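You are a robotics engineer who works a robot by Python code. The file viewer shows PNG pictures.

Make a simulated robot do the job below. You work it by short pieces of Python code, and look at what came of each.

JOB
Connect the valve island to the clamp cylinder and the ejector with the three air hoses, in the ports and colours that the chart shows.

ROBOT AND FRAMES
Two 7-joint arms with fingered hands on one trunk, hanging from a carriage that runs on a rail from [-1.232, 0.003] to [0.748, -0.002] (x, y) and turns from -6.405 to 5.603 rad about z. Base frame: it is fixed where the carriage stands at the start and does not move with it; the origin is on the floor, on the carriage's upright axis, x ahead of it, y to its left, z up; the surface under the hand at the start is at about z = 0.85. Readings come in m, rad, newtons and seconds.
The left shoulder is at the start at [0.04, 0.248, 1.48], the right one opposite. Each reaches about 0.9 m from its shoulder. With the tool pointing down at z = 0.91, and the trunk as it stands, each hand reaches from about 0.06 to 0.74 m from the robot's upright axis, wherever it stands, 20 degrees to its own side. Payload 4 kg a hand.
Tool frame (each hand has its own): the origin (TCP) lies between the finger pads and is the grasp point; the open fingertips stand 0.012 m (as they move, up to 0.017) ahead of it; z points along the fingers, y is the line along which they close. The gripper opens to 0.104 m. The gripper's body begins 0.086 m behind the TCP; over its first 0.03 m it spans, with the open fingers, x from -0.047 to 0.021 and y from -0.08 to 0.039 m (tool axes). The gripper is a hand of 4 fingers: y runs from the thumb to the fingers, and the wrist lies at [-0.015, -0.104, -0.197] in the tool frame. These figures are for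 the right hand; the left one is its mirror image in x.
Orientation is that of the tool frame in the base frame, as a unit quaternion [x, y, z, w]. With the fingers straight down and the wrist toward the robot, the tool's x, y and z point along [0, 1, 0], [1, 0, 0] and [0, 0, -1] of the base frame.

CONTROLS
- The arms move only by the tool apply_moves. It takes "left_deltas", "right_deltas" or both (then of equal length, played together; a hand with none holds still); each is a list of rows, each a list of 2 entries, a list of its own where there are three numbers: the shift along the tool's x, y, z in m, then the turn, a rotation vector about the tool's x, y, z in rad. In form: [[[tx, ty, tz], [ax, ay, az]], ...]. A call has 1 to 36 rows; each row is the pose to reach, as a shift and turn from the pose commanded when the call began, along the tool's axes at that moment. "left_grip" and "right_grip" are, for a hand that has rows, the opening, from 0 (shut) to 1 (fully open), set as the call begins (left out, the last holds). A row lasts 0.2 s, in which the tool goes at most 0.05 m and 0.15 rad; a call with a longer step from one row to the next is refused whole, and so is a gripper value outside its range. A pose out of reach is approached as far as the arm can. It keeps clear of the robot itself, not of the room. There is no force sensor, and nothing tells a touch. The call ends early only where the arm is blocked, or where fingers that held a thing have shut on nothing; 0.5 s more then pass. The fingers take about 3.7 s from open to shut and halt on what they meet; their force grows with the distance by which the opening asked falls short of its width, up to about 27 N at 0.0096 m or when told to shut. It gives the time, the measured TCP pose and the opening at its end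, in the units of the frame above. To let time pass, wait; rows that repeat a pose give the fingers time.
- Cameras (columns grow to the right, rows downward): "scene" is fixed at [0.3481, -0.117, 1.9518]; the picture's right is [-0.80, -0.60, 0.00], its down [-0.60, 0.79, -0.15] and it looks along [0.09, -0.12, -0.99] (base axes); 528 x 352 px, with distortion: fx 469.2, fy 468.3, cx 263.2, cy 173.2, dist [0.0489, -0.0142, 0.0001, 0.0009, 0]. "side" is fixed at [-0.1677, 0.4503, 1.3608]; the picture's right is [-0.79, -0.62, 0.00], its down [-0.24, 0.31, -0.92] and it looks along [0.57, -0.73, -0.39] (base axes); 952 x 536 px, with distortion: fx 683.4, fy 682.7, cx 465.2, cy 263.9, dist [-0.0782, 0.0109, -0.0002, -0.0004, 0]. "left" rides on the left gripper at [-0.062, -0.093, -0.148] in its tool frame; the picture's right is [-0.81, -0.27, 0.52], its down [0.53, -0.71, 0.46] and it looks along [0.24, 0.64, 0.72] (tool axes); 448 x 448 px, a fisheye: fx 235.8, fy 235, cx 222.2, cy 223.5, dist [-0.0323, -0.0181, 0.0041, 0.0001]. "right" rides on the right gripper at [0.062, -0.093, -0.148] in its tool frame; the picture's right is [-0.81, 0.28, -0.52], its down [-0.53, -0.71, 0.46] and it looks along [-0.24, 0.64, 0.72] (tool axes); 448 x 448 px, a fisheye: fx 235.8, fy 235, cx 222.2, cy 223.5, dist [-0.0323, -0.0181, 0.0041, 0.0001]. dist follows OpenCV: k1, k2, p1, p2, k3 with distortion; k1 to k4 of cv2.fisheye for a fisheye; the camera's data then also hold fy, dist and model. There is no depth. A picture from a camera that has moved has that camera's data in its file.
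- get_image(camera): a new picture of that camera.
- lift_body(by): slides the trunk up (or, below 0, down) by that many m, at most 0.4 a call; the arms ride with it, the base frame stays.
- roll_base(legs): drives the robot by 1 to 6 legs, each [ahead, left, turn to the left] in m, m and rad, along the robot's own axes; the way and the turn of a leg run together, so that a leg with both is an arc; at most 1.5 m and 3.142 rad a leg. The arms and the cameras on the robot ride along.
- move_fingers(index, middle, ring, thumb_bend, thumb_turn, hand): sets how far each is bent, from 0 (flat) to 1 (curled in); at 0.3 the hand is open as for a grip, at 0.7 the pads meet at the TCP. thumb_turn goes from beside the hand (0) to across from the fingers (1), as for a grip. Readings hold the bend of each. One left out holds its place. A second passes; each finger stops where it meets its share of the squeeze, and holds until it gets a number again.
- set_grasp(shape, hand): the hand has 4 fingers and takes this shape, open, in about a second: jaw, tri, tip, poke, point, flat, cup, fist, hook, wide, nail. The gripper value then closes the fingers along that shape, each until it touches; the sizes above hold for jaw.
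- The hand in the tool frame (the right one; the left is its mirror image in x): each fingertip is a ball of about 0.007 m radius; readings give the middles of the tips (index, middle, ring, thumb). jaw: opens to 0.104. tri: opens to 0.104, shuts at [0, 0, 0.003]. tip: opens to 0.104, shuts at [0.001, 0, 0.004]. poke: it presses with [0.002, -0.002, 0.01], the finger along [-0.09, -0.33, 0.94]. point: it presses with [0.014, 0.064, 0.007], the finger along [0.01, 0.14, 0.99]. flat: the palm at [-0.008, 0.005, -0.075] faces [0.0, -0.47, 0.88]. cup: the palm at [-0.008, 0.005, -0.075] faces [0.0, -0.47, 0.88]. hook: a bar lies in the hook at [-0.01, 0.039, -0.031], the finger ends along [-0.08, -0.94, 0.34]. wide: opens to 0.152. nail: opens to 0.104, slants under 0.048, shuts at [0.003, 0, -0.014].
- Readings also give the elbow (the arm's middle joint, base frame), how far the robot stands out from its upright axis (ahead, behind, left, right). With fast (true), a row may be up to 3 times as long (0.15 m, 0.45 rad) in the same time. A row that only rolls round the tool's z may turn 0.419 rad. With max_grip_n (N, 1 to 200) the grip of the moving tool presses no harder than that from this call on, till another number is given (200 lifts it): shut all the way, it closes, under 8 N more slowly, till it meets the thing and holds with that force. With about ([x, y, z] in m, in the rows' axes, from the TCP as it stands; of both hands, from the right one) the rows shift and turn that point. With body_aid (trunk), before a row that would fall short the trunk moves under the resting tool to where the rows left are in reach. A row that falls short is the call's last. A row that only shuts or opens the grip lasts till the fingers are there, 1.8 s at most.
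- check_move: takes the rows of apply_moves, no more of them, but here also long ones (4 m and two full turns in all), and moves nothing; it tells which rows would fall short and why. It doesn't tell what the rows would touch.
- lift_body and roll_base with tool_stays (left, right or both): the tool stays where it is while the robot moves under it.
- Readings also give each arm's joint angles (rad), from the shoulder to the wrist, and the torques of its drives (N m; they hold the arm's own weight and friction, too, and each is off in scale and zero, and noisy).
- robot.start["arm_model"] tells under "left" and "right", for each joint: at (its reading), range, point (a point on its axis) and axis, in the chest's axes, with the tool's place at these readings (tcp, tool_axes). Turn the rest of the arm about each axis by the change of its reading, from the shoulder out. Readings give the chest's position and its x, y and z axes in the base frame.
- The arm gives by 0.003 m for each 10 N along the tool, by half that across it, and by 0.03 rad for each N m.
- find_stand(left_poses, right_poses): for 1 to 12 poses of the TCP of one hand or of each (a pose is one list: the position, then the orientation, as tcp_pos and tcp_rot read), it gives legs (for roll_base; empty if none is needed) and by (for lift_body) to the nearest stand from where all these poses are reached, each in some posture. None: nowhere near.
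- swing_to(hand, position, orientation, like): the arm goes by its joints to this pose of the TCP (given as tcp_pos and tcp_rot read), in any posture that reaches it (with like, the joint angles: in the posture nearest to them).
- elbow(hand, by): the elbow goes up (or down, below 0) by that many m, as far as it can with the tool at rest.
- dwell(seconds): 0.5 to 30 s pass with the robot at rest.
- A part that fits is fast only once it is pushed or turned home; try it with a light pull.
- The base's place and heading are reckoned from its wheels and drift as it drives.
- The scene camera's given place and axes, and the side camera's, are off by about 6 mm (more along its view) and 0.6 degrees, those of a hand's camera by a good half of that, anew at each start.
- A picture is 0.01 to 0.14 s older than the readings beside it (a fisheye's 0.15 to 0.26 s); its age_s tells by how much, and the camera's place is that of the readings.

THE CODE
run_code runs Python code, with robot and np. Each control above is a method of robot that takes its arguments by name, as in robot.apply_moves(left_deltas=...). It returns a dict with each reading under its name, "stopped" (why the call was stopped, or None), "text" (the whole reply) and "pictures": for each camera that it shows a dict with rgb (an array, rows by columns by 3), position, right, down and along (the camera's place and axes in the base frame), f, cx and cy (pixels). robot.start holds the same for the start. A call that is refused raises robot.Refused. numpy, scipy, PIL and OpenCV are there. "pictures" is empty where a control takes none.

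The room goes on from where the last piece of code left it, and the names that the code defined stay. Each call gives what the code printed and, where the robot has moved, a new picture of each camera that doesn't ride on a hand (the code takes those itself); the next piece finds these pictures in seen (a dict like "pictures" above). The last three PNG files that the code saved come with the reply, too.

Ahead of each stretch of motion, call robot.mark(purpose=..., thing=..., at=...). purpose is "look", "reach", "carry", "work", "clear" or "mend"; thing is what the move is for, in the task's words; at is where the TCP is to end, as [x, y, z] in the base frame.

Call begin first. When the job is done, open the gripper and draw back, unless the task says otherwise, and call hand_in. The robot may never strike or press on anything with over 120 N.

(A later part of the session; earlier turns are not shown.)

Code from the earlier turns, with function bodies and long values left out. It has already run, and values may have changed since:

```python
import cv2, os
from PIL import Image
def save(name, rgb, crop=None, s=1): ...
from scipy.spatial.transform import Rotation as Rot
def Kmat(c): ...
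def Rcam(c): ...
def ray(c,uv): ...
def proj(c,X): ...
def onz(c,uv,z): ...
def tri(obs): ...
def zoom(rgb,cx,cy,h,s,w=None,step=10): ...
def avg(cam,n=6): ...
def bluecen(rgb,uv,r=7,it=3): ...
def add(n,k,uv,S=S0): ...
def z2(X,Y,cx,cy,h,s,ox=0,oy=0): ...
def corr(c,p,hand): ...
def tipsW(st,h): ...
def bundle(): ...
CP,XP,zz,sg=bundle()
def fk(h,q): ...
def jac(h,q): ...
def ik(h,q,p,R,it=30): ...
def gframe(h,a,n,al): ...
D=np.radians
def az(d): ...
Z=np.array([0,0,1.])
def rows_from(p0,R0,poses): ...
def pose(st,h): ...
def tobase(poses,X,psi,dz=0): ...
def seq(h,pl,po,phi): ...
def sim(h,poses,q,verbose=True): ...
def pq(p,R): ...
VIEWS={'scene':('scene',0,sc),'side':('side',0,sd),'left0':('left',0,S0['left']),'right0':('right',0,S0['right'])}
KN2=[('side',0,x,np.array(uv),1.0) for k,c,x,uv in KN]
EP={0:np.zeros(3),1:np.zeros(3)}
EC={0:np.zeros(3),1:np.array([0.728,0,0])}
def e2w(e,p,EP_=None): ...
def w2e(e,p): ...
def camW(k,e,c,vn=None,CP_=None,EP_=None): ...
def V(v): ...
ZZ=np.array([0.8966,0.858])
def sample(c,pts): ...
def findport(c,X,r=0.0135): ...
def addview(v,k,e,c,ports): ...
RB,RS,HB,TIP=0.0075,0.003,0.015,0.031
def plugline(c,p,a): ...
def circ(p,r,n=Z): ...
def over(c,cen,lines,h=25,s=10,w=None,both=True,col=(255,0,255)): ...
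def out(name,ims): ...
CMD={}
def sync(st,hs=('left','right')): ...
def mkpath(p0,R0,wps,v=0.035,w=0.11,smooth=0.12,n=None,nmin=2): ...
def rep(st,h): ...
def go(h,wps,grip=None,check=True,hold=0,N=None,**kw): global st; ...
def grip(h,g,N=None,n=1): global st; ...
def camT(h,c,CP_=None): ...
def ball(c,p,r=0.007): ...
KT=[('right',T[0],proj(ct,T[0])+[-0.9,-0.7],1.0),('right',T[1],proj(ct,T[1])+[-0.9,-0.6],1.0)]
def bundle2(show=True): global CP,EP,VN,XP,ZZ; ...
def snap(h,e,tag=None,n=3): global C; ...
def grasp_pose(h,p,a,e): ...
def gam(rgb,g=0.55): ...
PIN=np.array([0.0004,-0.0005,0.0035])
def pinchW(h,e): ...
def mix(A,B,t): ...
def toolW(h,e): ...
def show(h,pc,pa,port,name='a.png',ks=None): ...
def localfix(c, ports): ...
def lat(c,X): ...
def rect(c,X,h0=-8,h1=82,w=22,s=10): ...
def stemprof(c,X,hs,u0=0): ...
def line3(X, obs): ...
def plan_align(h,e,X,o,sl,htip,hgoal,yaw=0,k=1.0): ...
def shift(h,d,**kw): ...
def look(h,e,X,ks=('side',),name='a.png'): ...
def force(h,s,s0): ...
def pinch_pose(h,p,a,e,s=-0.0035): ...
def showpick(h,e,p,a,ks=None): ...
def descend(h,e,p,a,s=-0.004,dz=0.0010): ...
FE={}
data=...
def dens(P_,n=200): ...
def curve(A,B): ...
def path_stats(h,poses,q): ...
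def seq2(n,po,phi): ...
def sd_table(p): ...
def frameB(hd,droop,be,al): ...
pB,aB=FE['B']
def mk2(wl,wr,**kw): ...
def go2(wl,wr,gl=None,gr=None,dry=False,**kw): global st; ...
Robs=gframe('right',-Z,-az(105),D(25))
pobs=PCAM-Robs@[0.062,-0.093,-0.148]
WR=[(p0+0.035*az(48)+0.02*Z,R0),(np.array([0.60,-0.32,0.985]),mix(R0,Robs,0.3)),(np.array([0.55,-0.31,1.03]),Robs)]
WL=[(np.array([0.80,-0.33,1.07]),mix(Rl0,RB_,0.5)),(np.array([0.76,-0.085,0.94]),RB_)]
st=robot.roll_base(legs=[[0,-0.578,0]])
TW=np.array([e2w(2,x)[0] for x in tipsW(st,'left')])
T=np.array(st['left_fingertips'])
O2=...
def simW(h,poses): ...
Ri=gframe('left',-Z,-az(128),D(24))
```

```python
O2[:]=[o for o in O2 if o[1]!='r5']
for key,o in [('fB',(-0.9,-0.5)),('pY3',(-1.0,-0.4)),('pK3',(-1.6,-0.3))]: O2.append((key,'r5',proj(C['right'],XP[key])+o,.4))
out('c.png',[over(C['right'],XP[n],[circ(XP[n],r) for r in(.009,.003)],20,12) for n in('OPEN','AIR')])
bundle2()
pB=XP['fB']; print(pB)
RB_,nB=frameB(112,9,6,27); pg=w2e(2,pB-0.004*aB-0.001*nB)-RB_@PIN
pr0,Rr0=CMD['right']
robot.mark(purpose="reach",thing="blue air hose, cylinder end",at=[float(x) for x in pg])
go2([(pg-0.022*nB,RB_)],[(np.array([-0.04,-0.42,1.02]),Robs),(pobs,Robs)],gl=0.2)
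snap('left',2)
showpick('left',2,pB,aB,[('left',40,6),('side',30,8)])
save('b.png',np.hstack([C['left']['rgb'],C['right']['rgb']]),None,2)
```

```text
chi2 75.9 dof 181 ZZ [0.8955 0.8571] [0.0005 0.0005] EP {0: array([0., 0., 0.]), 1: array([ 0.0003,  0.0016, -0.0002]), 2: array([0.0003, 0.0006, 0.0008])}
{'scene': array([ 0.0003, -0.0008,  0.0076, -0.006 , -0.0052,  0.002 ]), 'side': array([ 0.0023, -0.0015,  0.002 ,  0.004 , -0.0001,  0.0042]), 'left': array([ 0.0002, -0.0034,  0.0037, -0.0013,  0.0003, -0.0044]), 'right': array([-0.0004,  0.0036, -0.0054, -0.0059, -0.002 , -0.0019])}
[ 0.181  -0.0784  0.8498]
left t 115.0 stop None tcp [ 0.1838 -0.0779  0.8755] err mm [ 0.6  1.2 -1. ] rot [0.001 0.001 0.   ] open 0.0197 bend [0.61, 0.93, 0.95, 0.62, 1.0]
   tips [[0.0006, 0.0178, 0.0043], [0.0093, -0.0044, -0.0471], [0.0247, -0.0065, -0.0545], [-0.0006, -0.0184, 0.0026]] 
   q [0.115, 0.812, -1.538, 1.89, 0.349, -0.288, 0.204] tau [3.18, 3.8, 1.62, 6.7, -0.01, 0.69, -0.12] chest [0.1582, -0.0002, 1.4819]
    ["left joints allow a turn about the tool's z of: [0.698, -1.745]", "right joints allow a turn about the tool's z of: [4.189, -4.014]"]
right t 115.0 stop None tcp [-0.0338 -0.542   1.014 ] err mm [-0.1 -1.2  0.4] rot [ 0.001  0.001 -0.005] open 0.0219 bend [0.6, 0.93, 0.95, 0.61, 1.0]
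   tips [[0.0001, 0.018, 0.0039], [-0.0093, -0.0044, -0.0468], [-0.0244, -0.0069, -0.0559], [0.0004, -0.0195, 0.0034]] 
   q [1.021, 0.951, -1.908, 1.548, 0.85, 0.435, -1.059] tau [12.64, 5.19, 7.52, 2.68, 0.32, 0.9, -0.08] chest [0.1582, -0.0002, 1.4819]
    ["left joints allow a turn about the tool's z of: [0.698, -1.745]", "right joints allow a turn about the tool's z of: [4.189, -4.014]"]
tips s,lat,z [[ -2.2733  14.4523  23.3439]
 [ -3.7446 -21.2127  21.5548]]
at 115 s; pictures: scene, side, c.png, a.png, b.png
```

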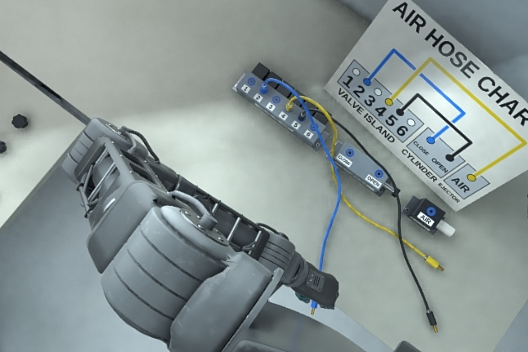

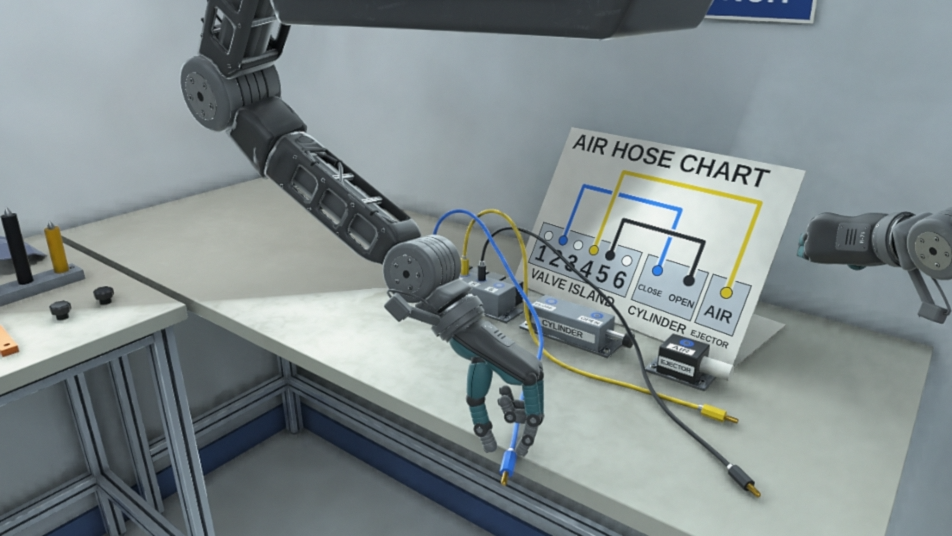

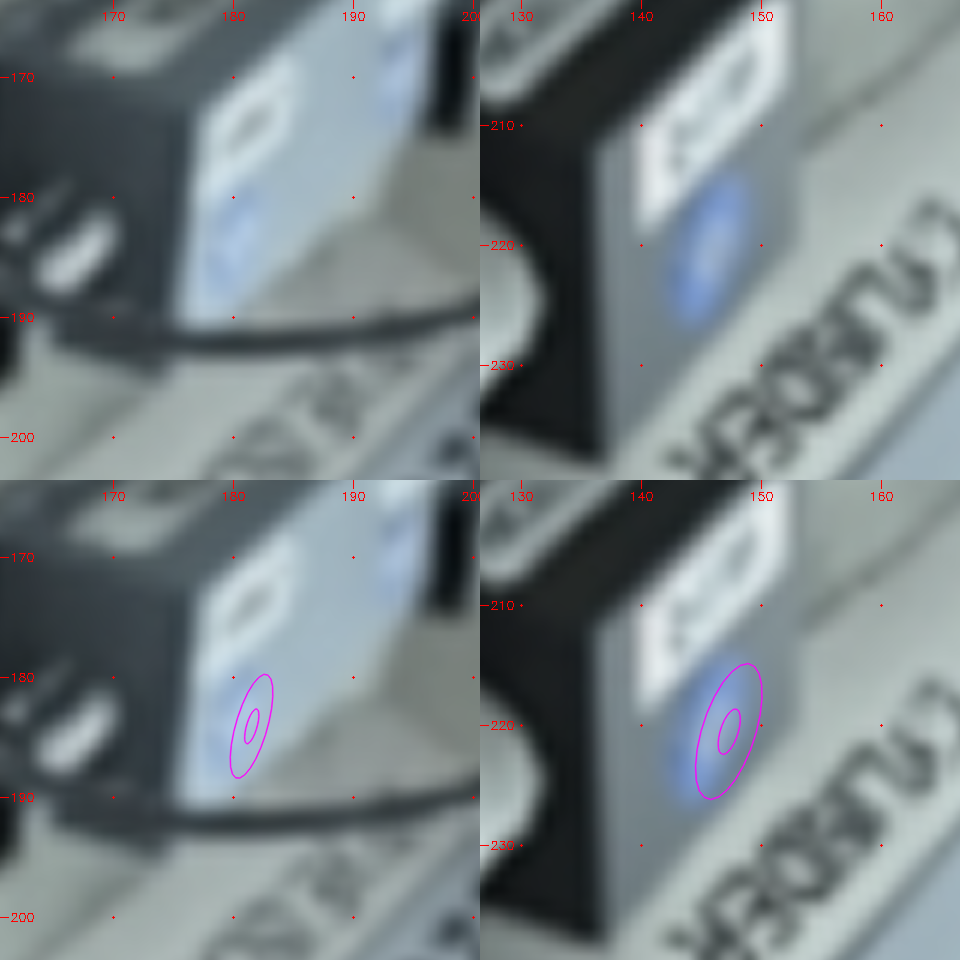

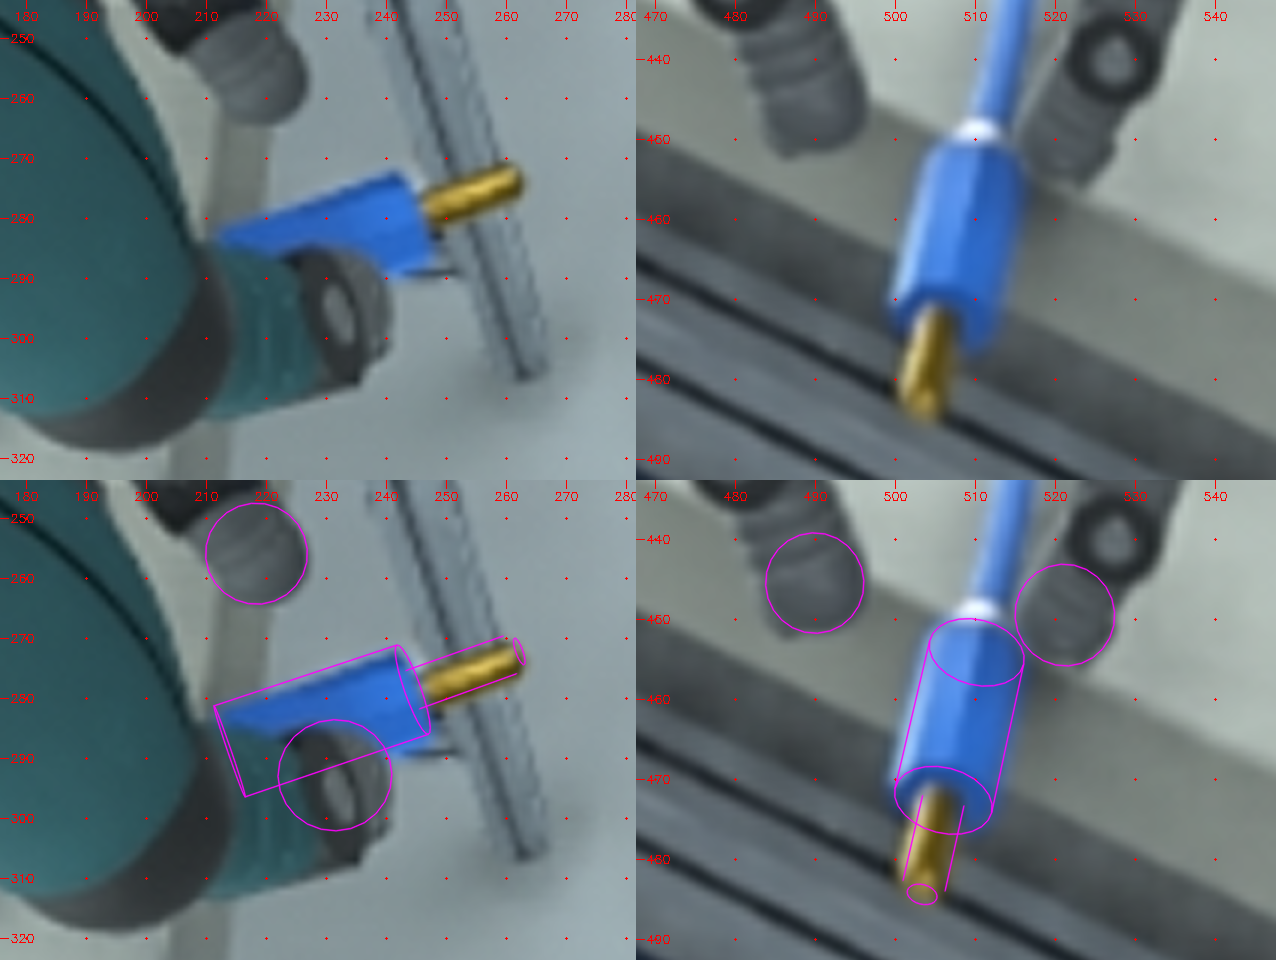

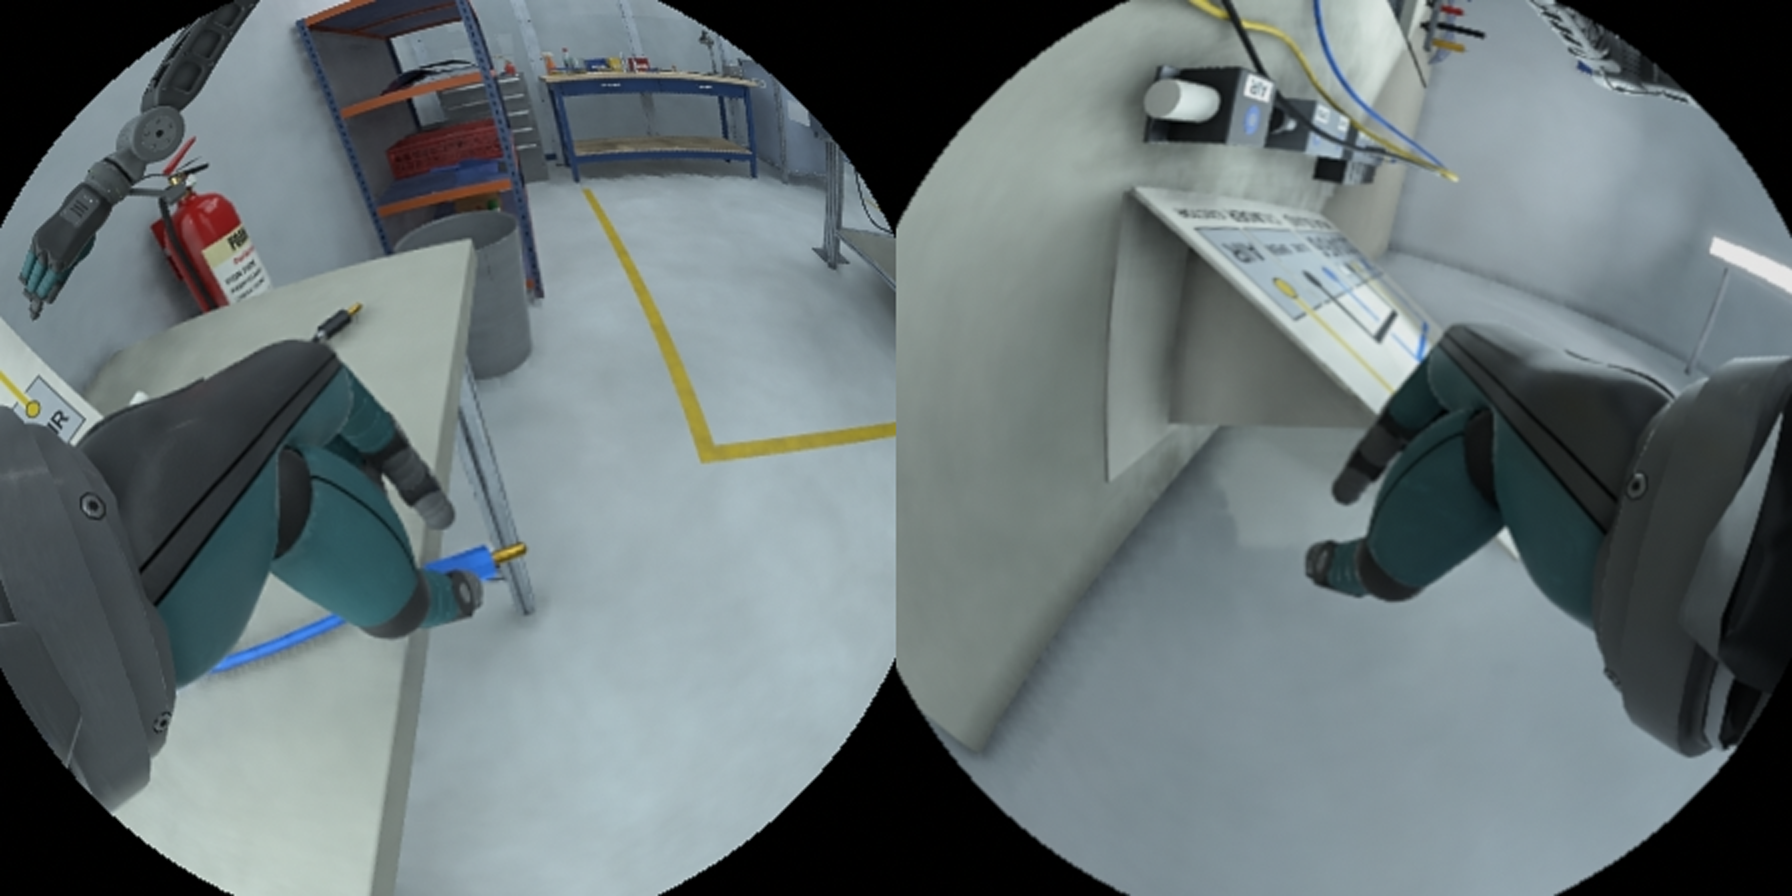

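```python
OB0=camW('right',2,avg('right',8))
out('b.png',[over(OB0,XP['OPEN'],[circ(XP[n],r) for r in(.009,) for n in('CLOSE','OPEN','AIR','6')],22,14,w=45)])
descend('left',2,pB+[0.0004,0.0002,0],aB,s=-0.0048,dz=0.0005)
showpick('left',2,pB,aB,[('left',40,6),('side',30,8)])
```

```text
d [ -0.3988  -6.2114 -21.1492]
left t 116.4 stop None tcp [ 0.1831 -0.0842  0.8531] err mm [ 0.2  1.1 -2.3] rot [0.001 0.001 0.   ] open 0.0197 bend [0.61, 0.93, 0.95, 0.62, 1.0]
   tips [[0.0006, 0.0178, 0.0043], [0.0093, -0.0044, -0.0471], [0.0247, -0.0065, -0.0545], [-0.0006, -0.0184, 0.0026]] 
   q [0.148, 0.768, -1.569, 1.799, 0.382, -0.239, 0.19] tau [3.02, 3.05, 1.54, 5.95, -0.09, 0.64, 0.0] chest [0.1582, -0.0002, 1.4819]
    ["left joints allow a turn about the tool's z of: [4.712, -1.571]"]
left t 117.5 stop None tcp [ 0.1831 -0.0842  0.853 ] err mm [ 0.2  1.1 -2.4] rot [0.001 0.001 0.   ] open 0.0074 bend [0.66, 0.96, 0.98, 0.67, 1.0]
   tips [[-0.0007, 0.0109, 0.0037], [0.0095, -0.0041, -0.052], [0.0248, -0.0071, -0.0602], [0.0013, -0.0105, 0.0021]] 
   q [0.148, 0.768, -1.569, 1.799, 0.382, -0.239, 0.19] tau [3.32, 2.77, 1.7, 6.02, -0.02, 0.72, 0.05] chest [0.1582, -0.0002, 1.4819]
    ["left joints allow a turn about the tool's z of: [4.712, -1.571]"]
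tips s,lat,z [[ -3.3309  10.7739   1.0932]
 [ -6.8698 -10.101   -0.2344]]
at 117 s; pictures: scene, side, b.png, a.png
```

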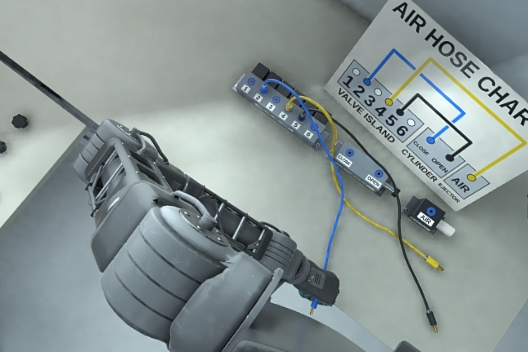

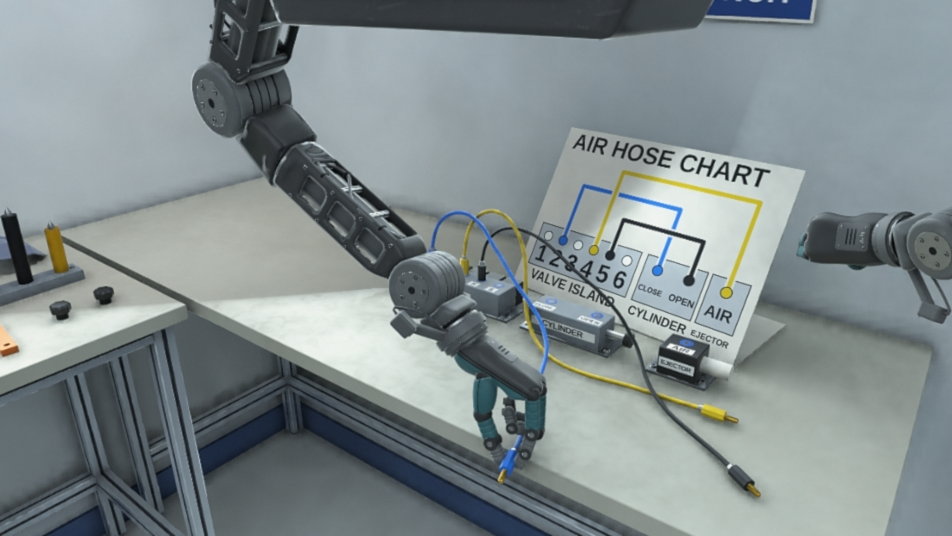

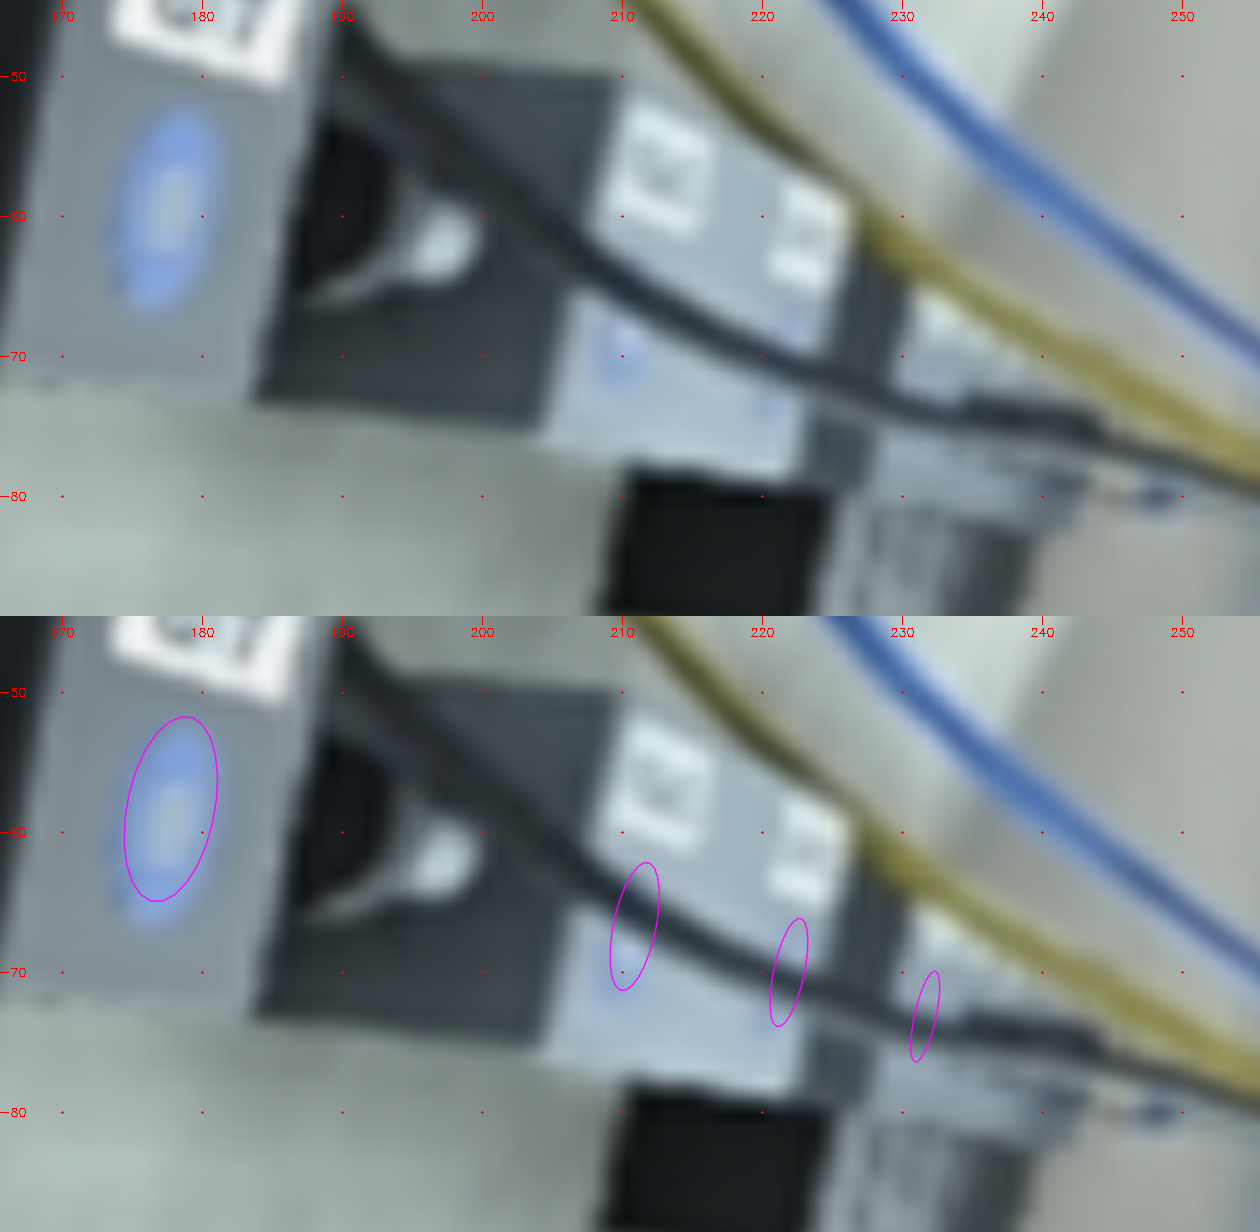

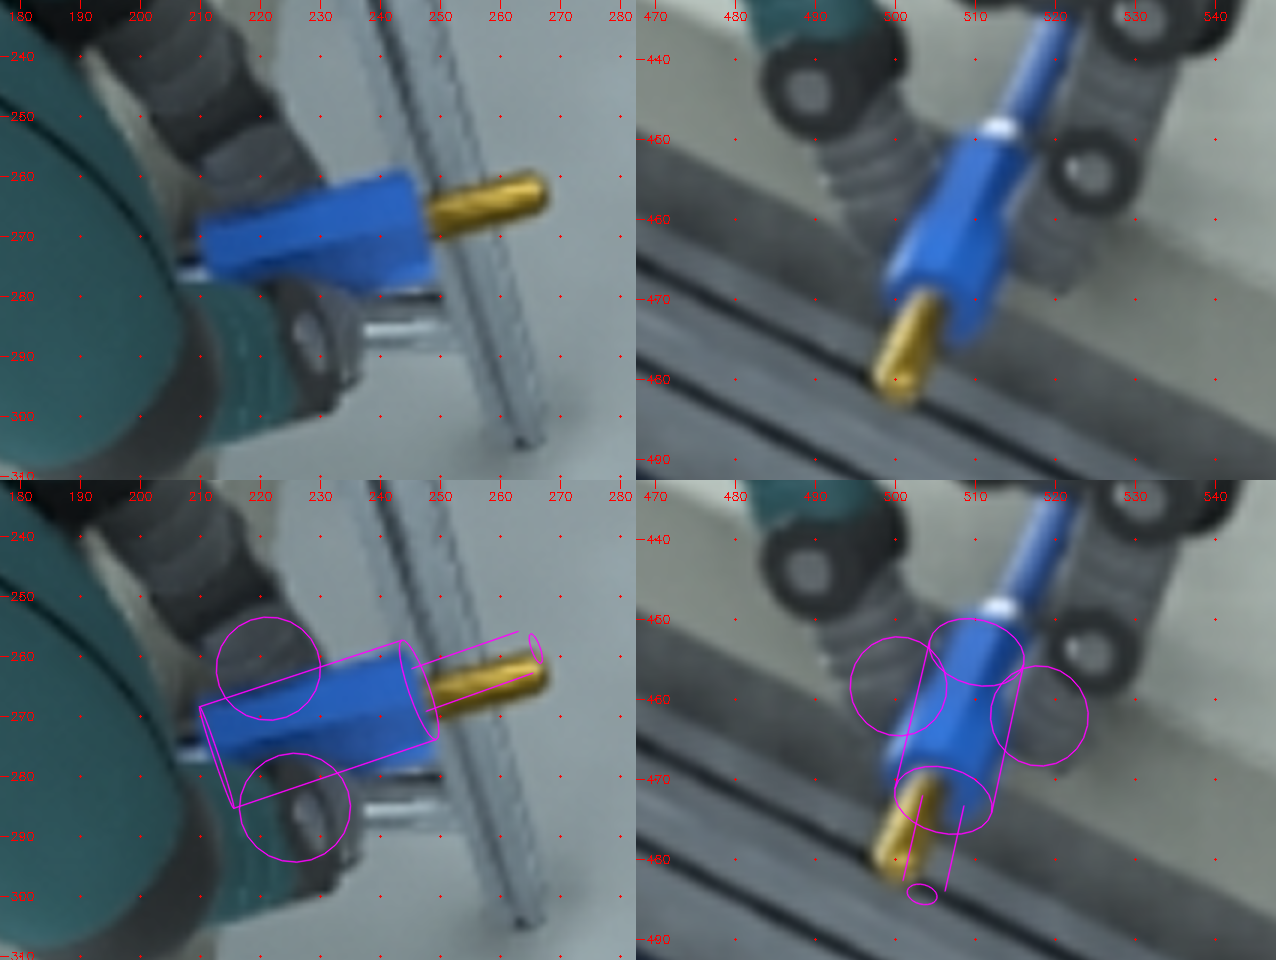

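```python
X=XP['CLOSE']; pt=w2e(2,X)
robot.mark(purpose="carry",thing="blue air hose to cylinder port CLOSE",at=[0.318,-0.388,0.917])
def insframe(h,phi,al,ay):
    m=1 if h=='right' else -1; a0=np.array([m*np.cos(D(al)),0,np.sin(D(al))]); a1=a0+[0,ay,0]; a1/=np.linalg.norm(a1)
    return gframe(h,-Z,-az(phi),D(al))@Rot.from_rotvec(np.cross(a1,a0)).as_matrix(),a1
Ri,a1=insframe('left',122,24,-0.03); tT=np.array([0,0,0.003])+0.036*a1
p0,R0=CMD['left']
go('left',[(p0+[0,0.002,0.04],R0),(np.array([0.215,-0.18,1.03]),mix(R0,Ri,0.7)),(np.array([0.275,-0.31,1.03]),Ri),(pt+0.035*Z+0.04*az(115)-Ri@tT,Ri)],v=0.03,w=0.1)
snap('left',2)
save('b.png',np.hstack([C['left']['rgb'],C['right']['rgb']]),None,2)
p,R=toolW('left',2); pa=R@a1; pc=p+R@tT-TIP*pa
out('a.png',[over(C[k],pc+0.01*pa,plugline(C[k],pc,pa),hh,s) for k,hh,s in[('left',40,6),('right',24,10),('side',30,8)]])
```

```text
left t 122.2 stop None tcp [ 0.2972 -0.3519  0.969 ] err mm [-1.3  2.4  1.2] rot [-0.002 -0.002 -0.002] open 0.0063 bend [0.66, 1.0, 1.0, 0.67, 1.0]
   tips [[-0.0007, 0.0109, 0.0037], [0.0077, -0.002, -0.0586], [0.0246, -0.0041, -0.0665], [-0.0005, -0.012, 0.0034]] 
   q [-0.148, 0.667, -1.105, 1.874, -1.286, -0.956, 0.515] tau [3.15, 2.08, 1.54, 6.8, -0.75, -0.29, -0.05] chest [0.1581, -0.0002, 1.4817]
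    ["left joints allow a turn about the tool's z of: [2.269, -2.618]"]
at 122 s; pictures: scene, side, b.png, a.png
```

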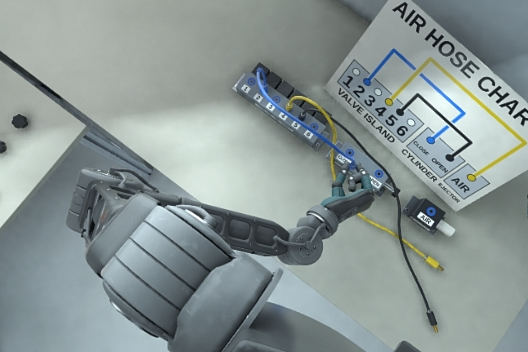

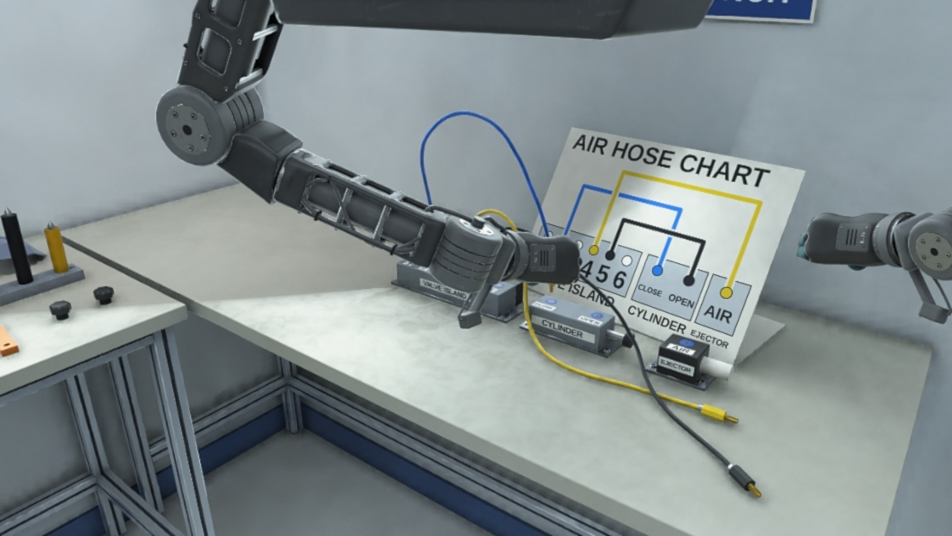

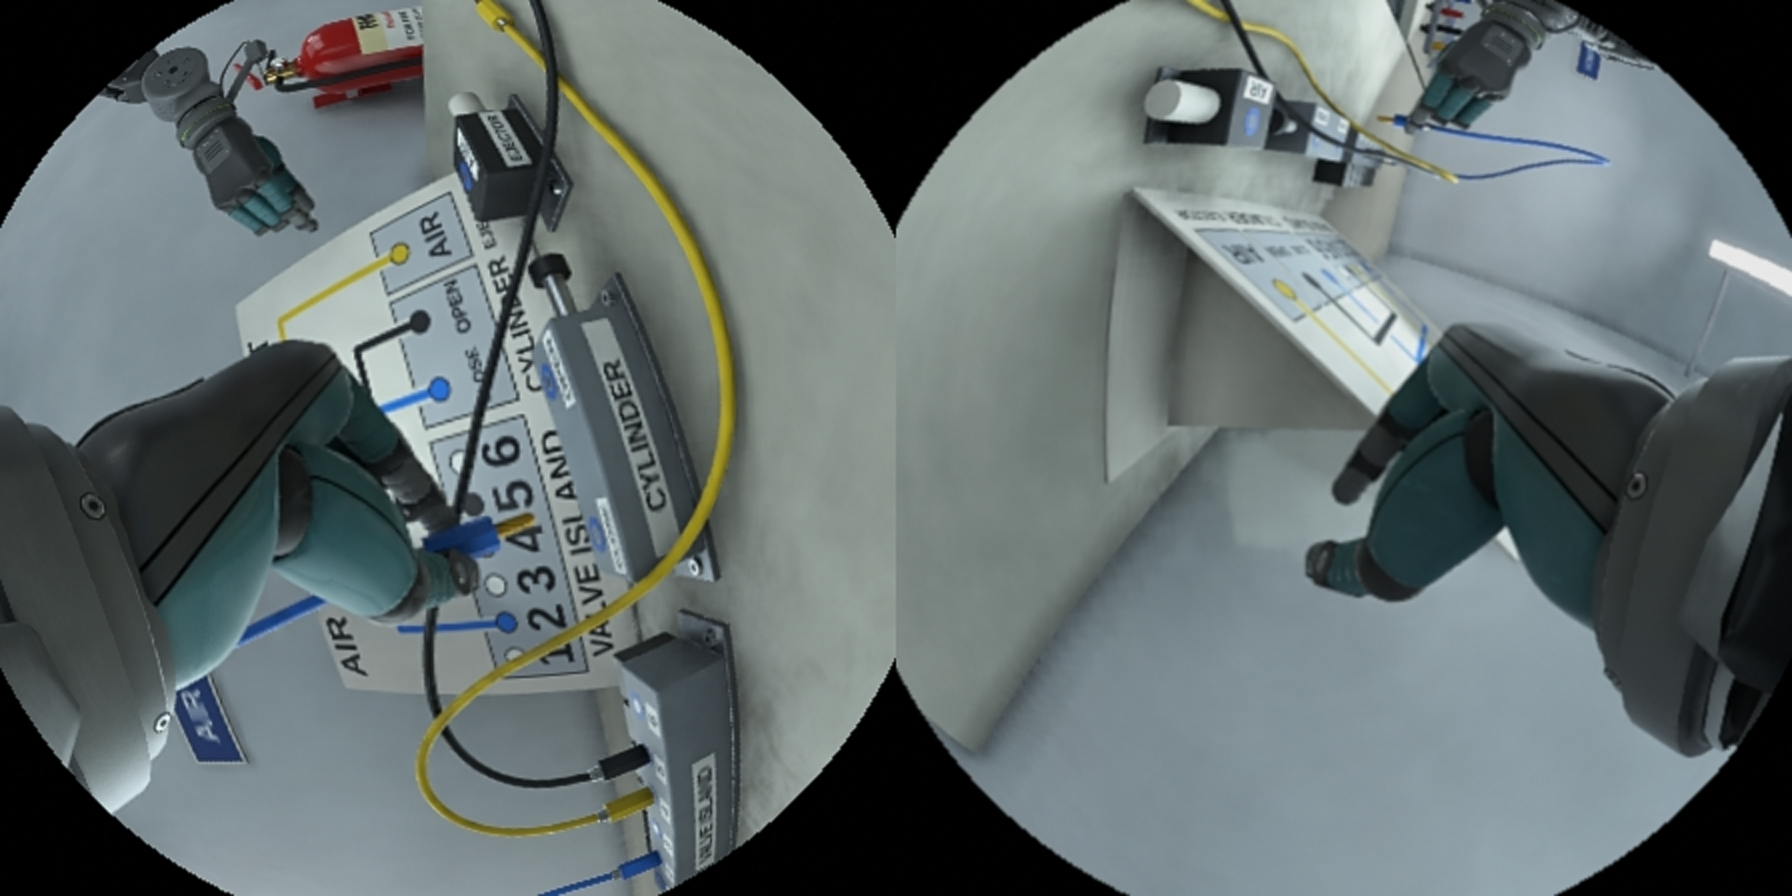

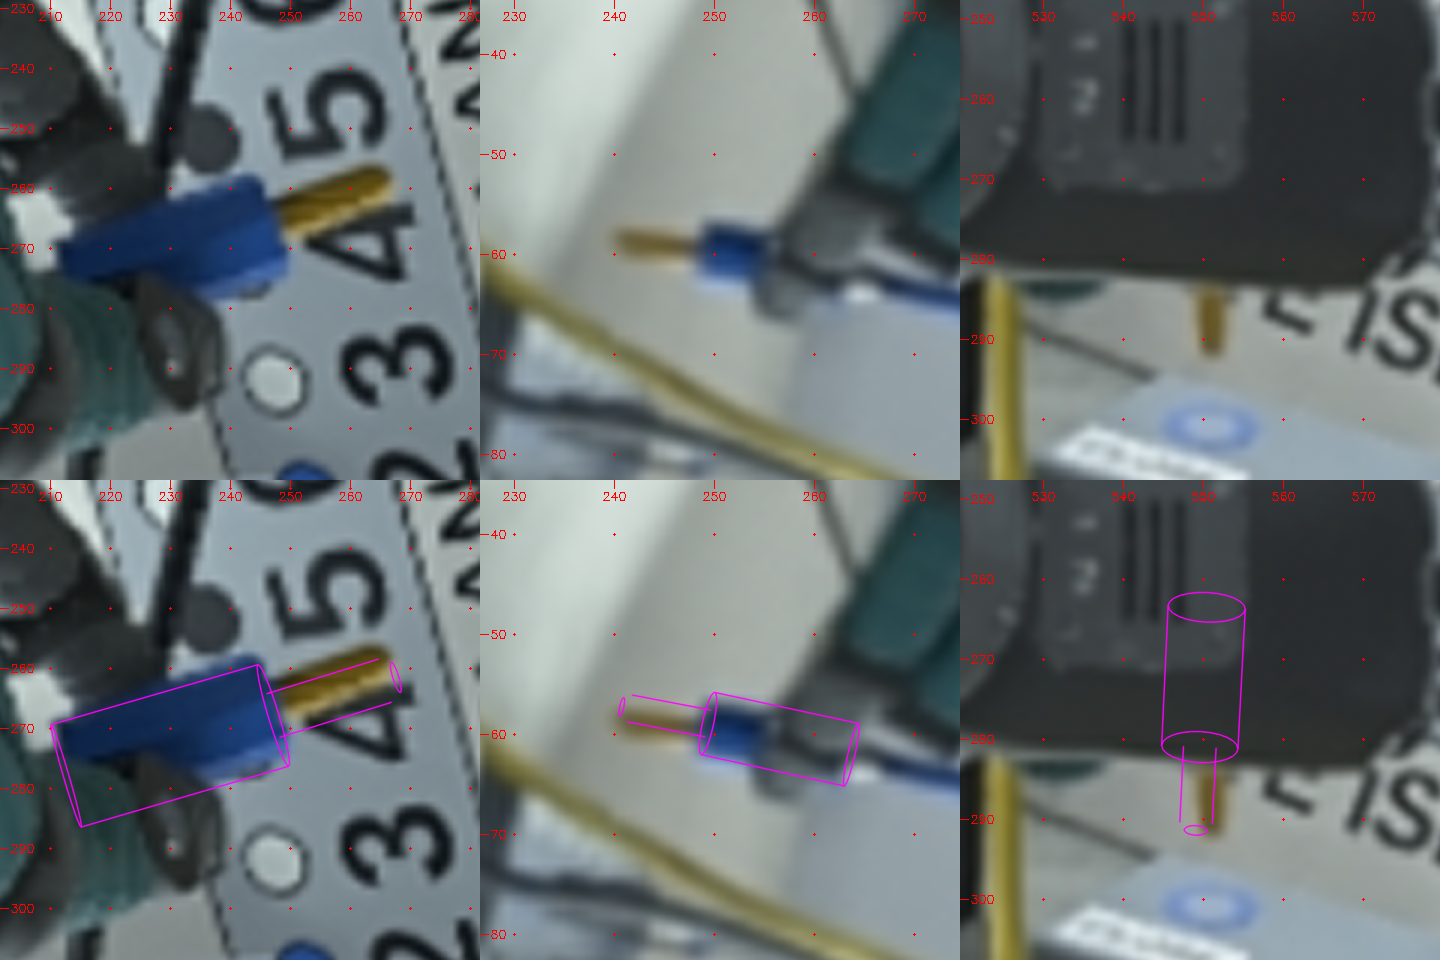

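```python
def top(c,x0=0.355,x1=0.06,y0=-0.425,y1=-0.345,s=6,z=None):
    xs=np.arange(x0,x1,-1e-3/s)-.5e-3/s; ys=np.arange(y0,y1,1e-3/s)+.5e-3/s; gx,gy=np.meshgrid(xs,ys)
    uv=proj(c,np.stack([gx,gy,0*gx+(z or ZZ[0])],-1).reshape(-1,3)).reshape(*gx.shape,2).astype(np.float32)
    im=cv2.remap(c['rgb'],uv[...,0],uv[...,1],cv2.INTER_CUBIC)
    for x in range(int(x1*100)+1,int(x0*100)+1):
        cv2.putText(im,str(x),(int((x0-x/100)*1000*s)-8,12),0,0.4,(255,0,0),1)
        for y in range(int(y0*100),int(y1*100)): cv2.circle(im,(int((x0-x/100)*1000*s),int((y/100-y0)*1000*s)),1,(255,0,0),-1)
    for y in range(int(y0*100),int(y1*100)): cv2.putText(im,str(y),(0,int((y/100-y0)*1000*s)+4),0,0.4,(255,0,0),1)
    return im
OB=camW('right',2,avg('right',8))
Image.fromarray(np.vstack([top(V('right0')),top(V('scene')),top(OB)])).save('a.png')
print([XP[n] for n in('CLOSE','OPEN','AIR')])
```

```text
[array([ 0.3175, -0.3921,  0.8956]), array([ 0.2376, -0.3921,  0.8956]), array([ 0.0977, -0.392 ,  0.8955])]
at 122 s; pictures: a.png
```

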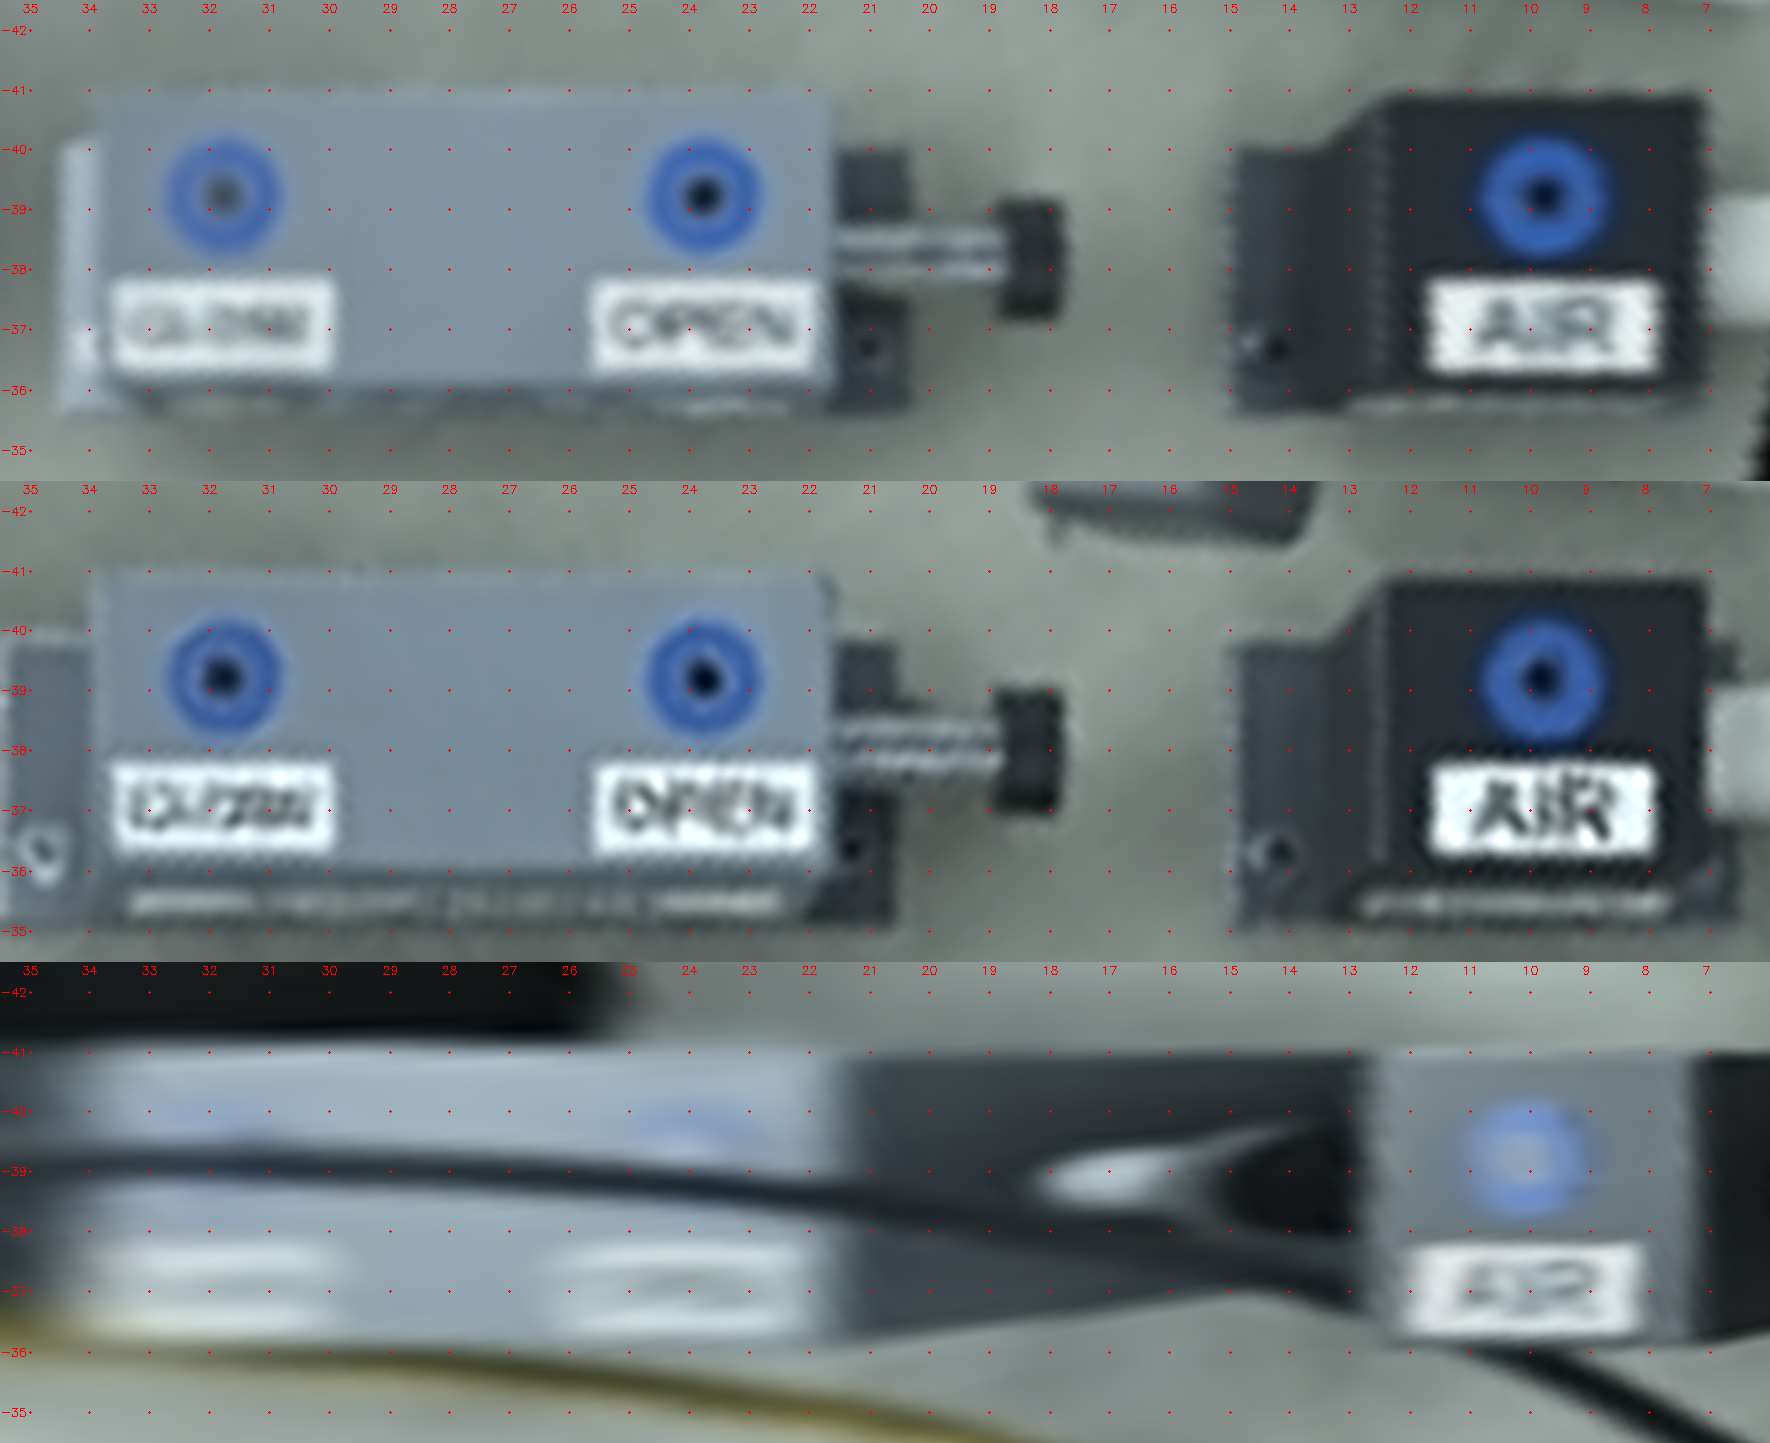

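```python
OBF=dict(OB); OBF['position']=OB['position']-0.0011*Z
def obs_cam(n=6):
    c=avg('right',n); g=lambda r:cv2.cvtColor(r,cv2.COLOR_RGB2GRAY).astype(np.float32)
    m=np.zeros((448,448),np.uint8); m[36:78,118:172]=1; m[90:150,115:215]=1
    W=np.eye(2,3,dtype=np.float32); cc,W=cv2.findTransformECC(g(OBF['rgb']),g(c['rgb']),W,cv2.MOTION_TRANSLATION,(3,50,1e-6),m,3)
    d=dict(OBF); d['rgb']=c['rgb']; d['cx']=OBF['cx']+W[0,2]; d['cy']=OBF['cy']+W[1,2]; print('obs shift',W[:,2],round(cc,3)); return d
cl=localfix(C['left'],['CLOSE','OPEN','AIR']); co=obs_cam()
tip,res=tri([(cl,(266.8,258.5)),(co,(240.2,58.5)),(C['side'],(551.1,292))]); print(tip,res)
X0=tip-0.01*Z
for c_ in (cl,co,C['side']): print(stemprof(c_,X0,range(12,26,2)).T[1])
out('a.png',[rect(cl,X0),rect(co,X0),rect(C['side'],X0)])
```

```text
fix [ 0.89  0.74 -0.12 -0.59  0.38 -0.31] res px [ 0.12  0.03 -0.03 -0.03 -0.03  0.07]
obs shift [ 0.0013 -0.0003] 1.0
[ 0.2979 -0.3568  0.9303] [array([-0.1, -0.4]), array([-0.2, -0. ]), array([-0.2, -0.3])]
[-0.6982 -0.684  -0.7496 -0.8841 -1.0632 -1.2468 -1.3248]
[ 0.0408 -0.0042 -0.0715 -0.2248 -0.2621 -0.2262 -0.1611]
[-0.0859 -0.1399 -0.2011 -0.3314 -0.4542 -0.533  -0.5236]
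at 122 s; pictures: a.png
```

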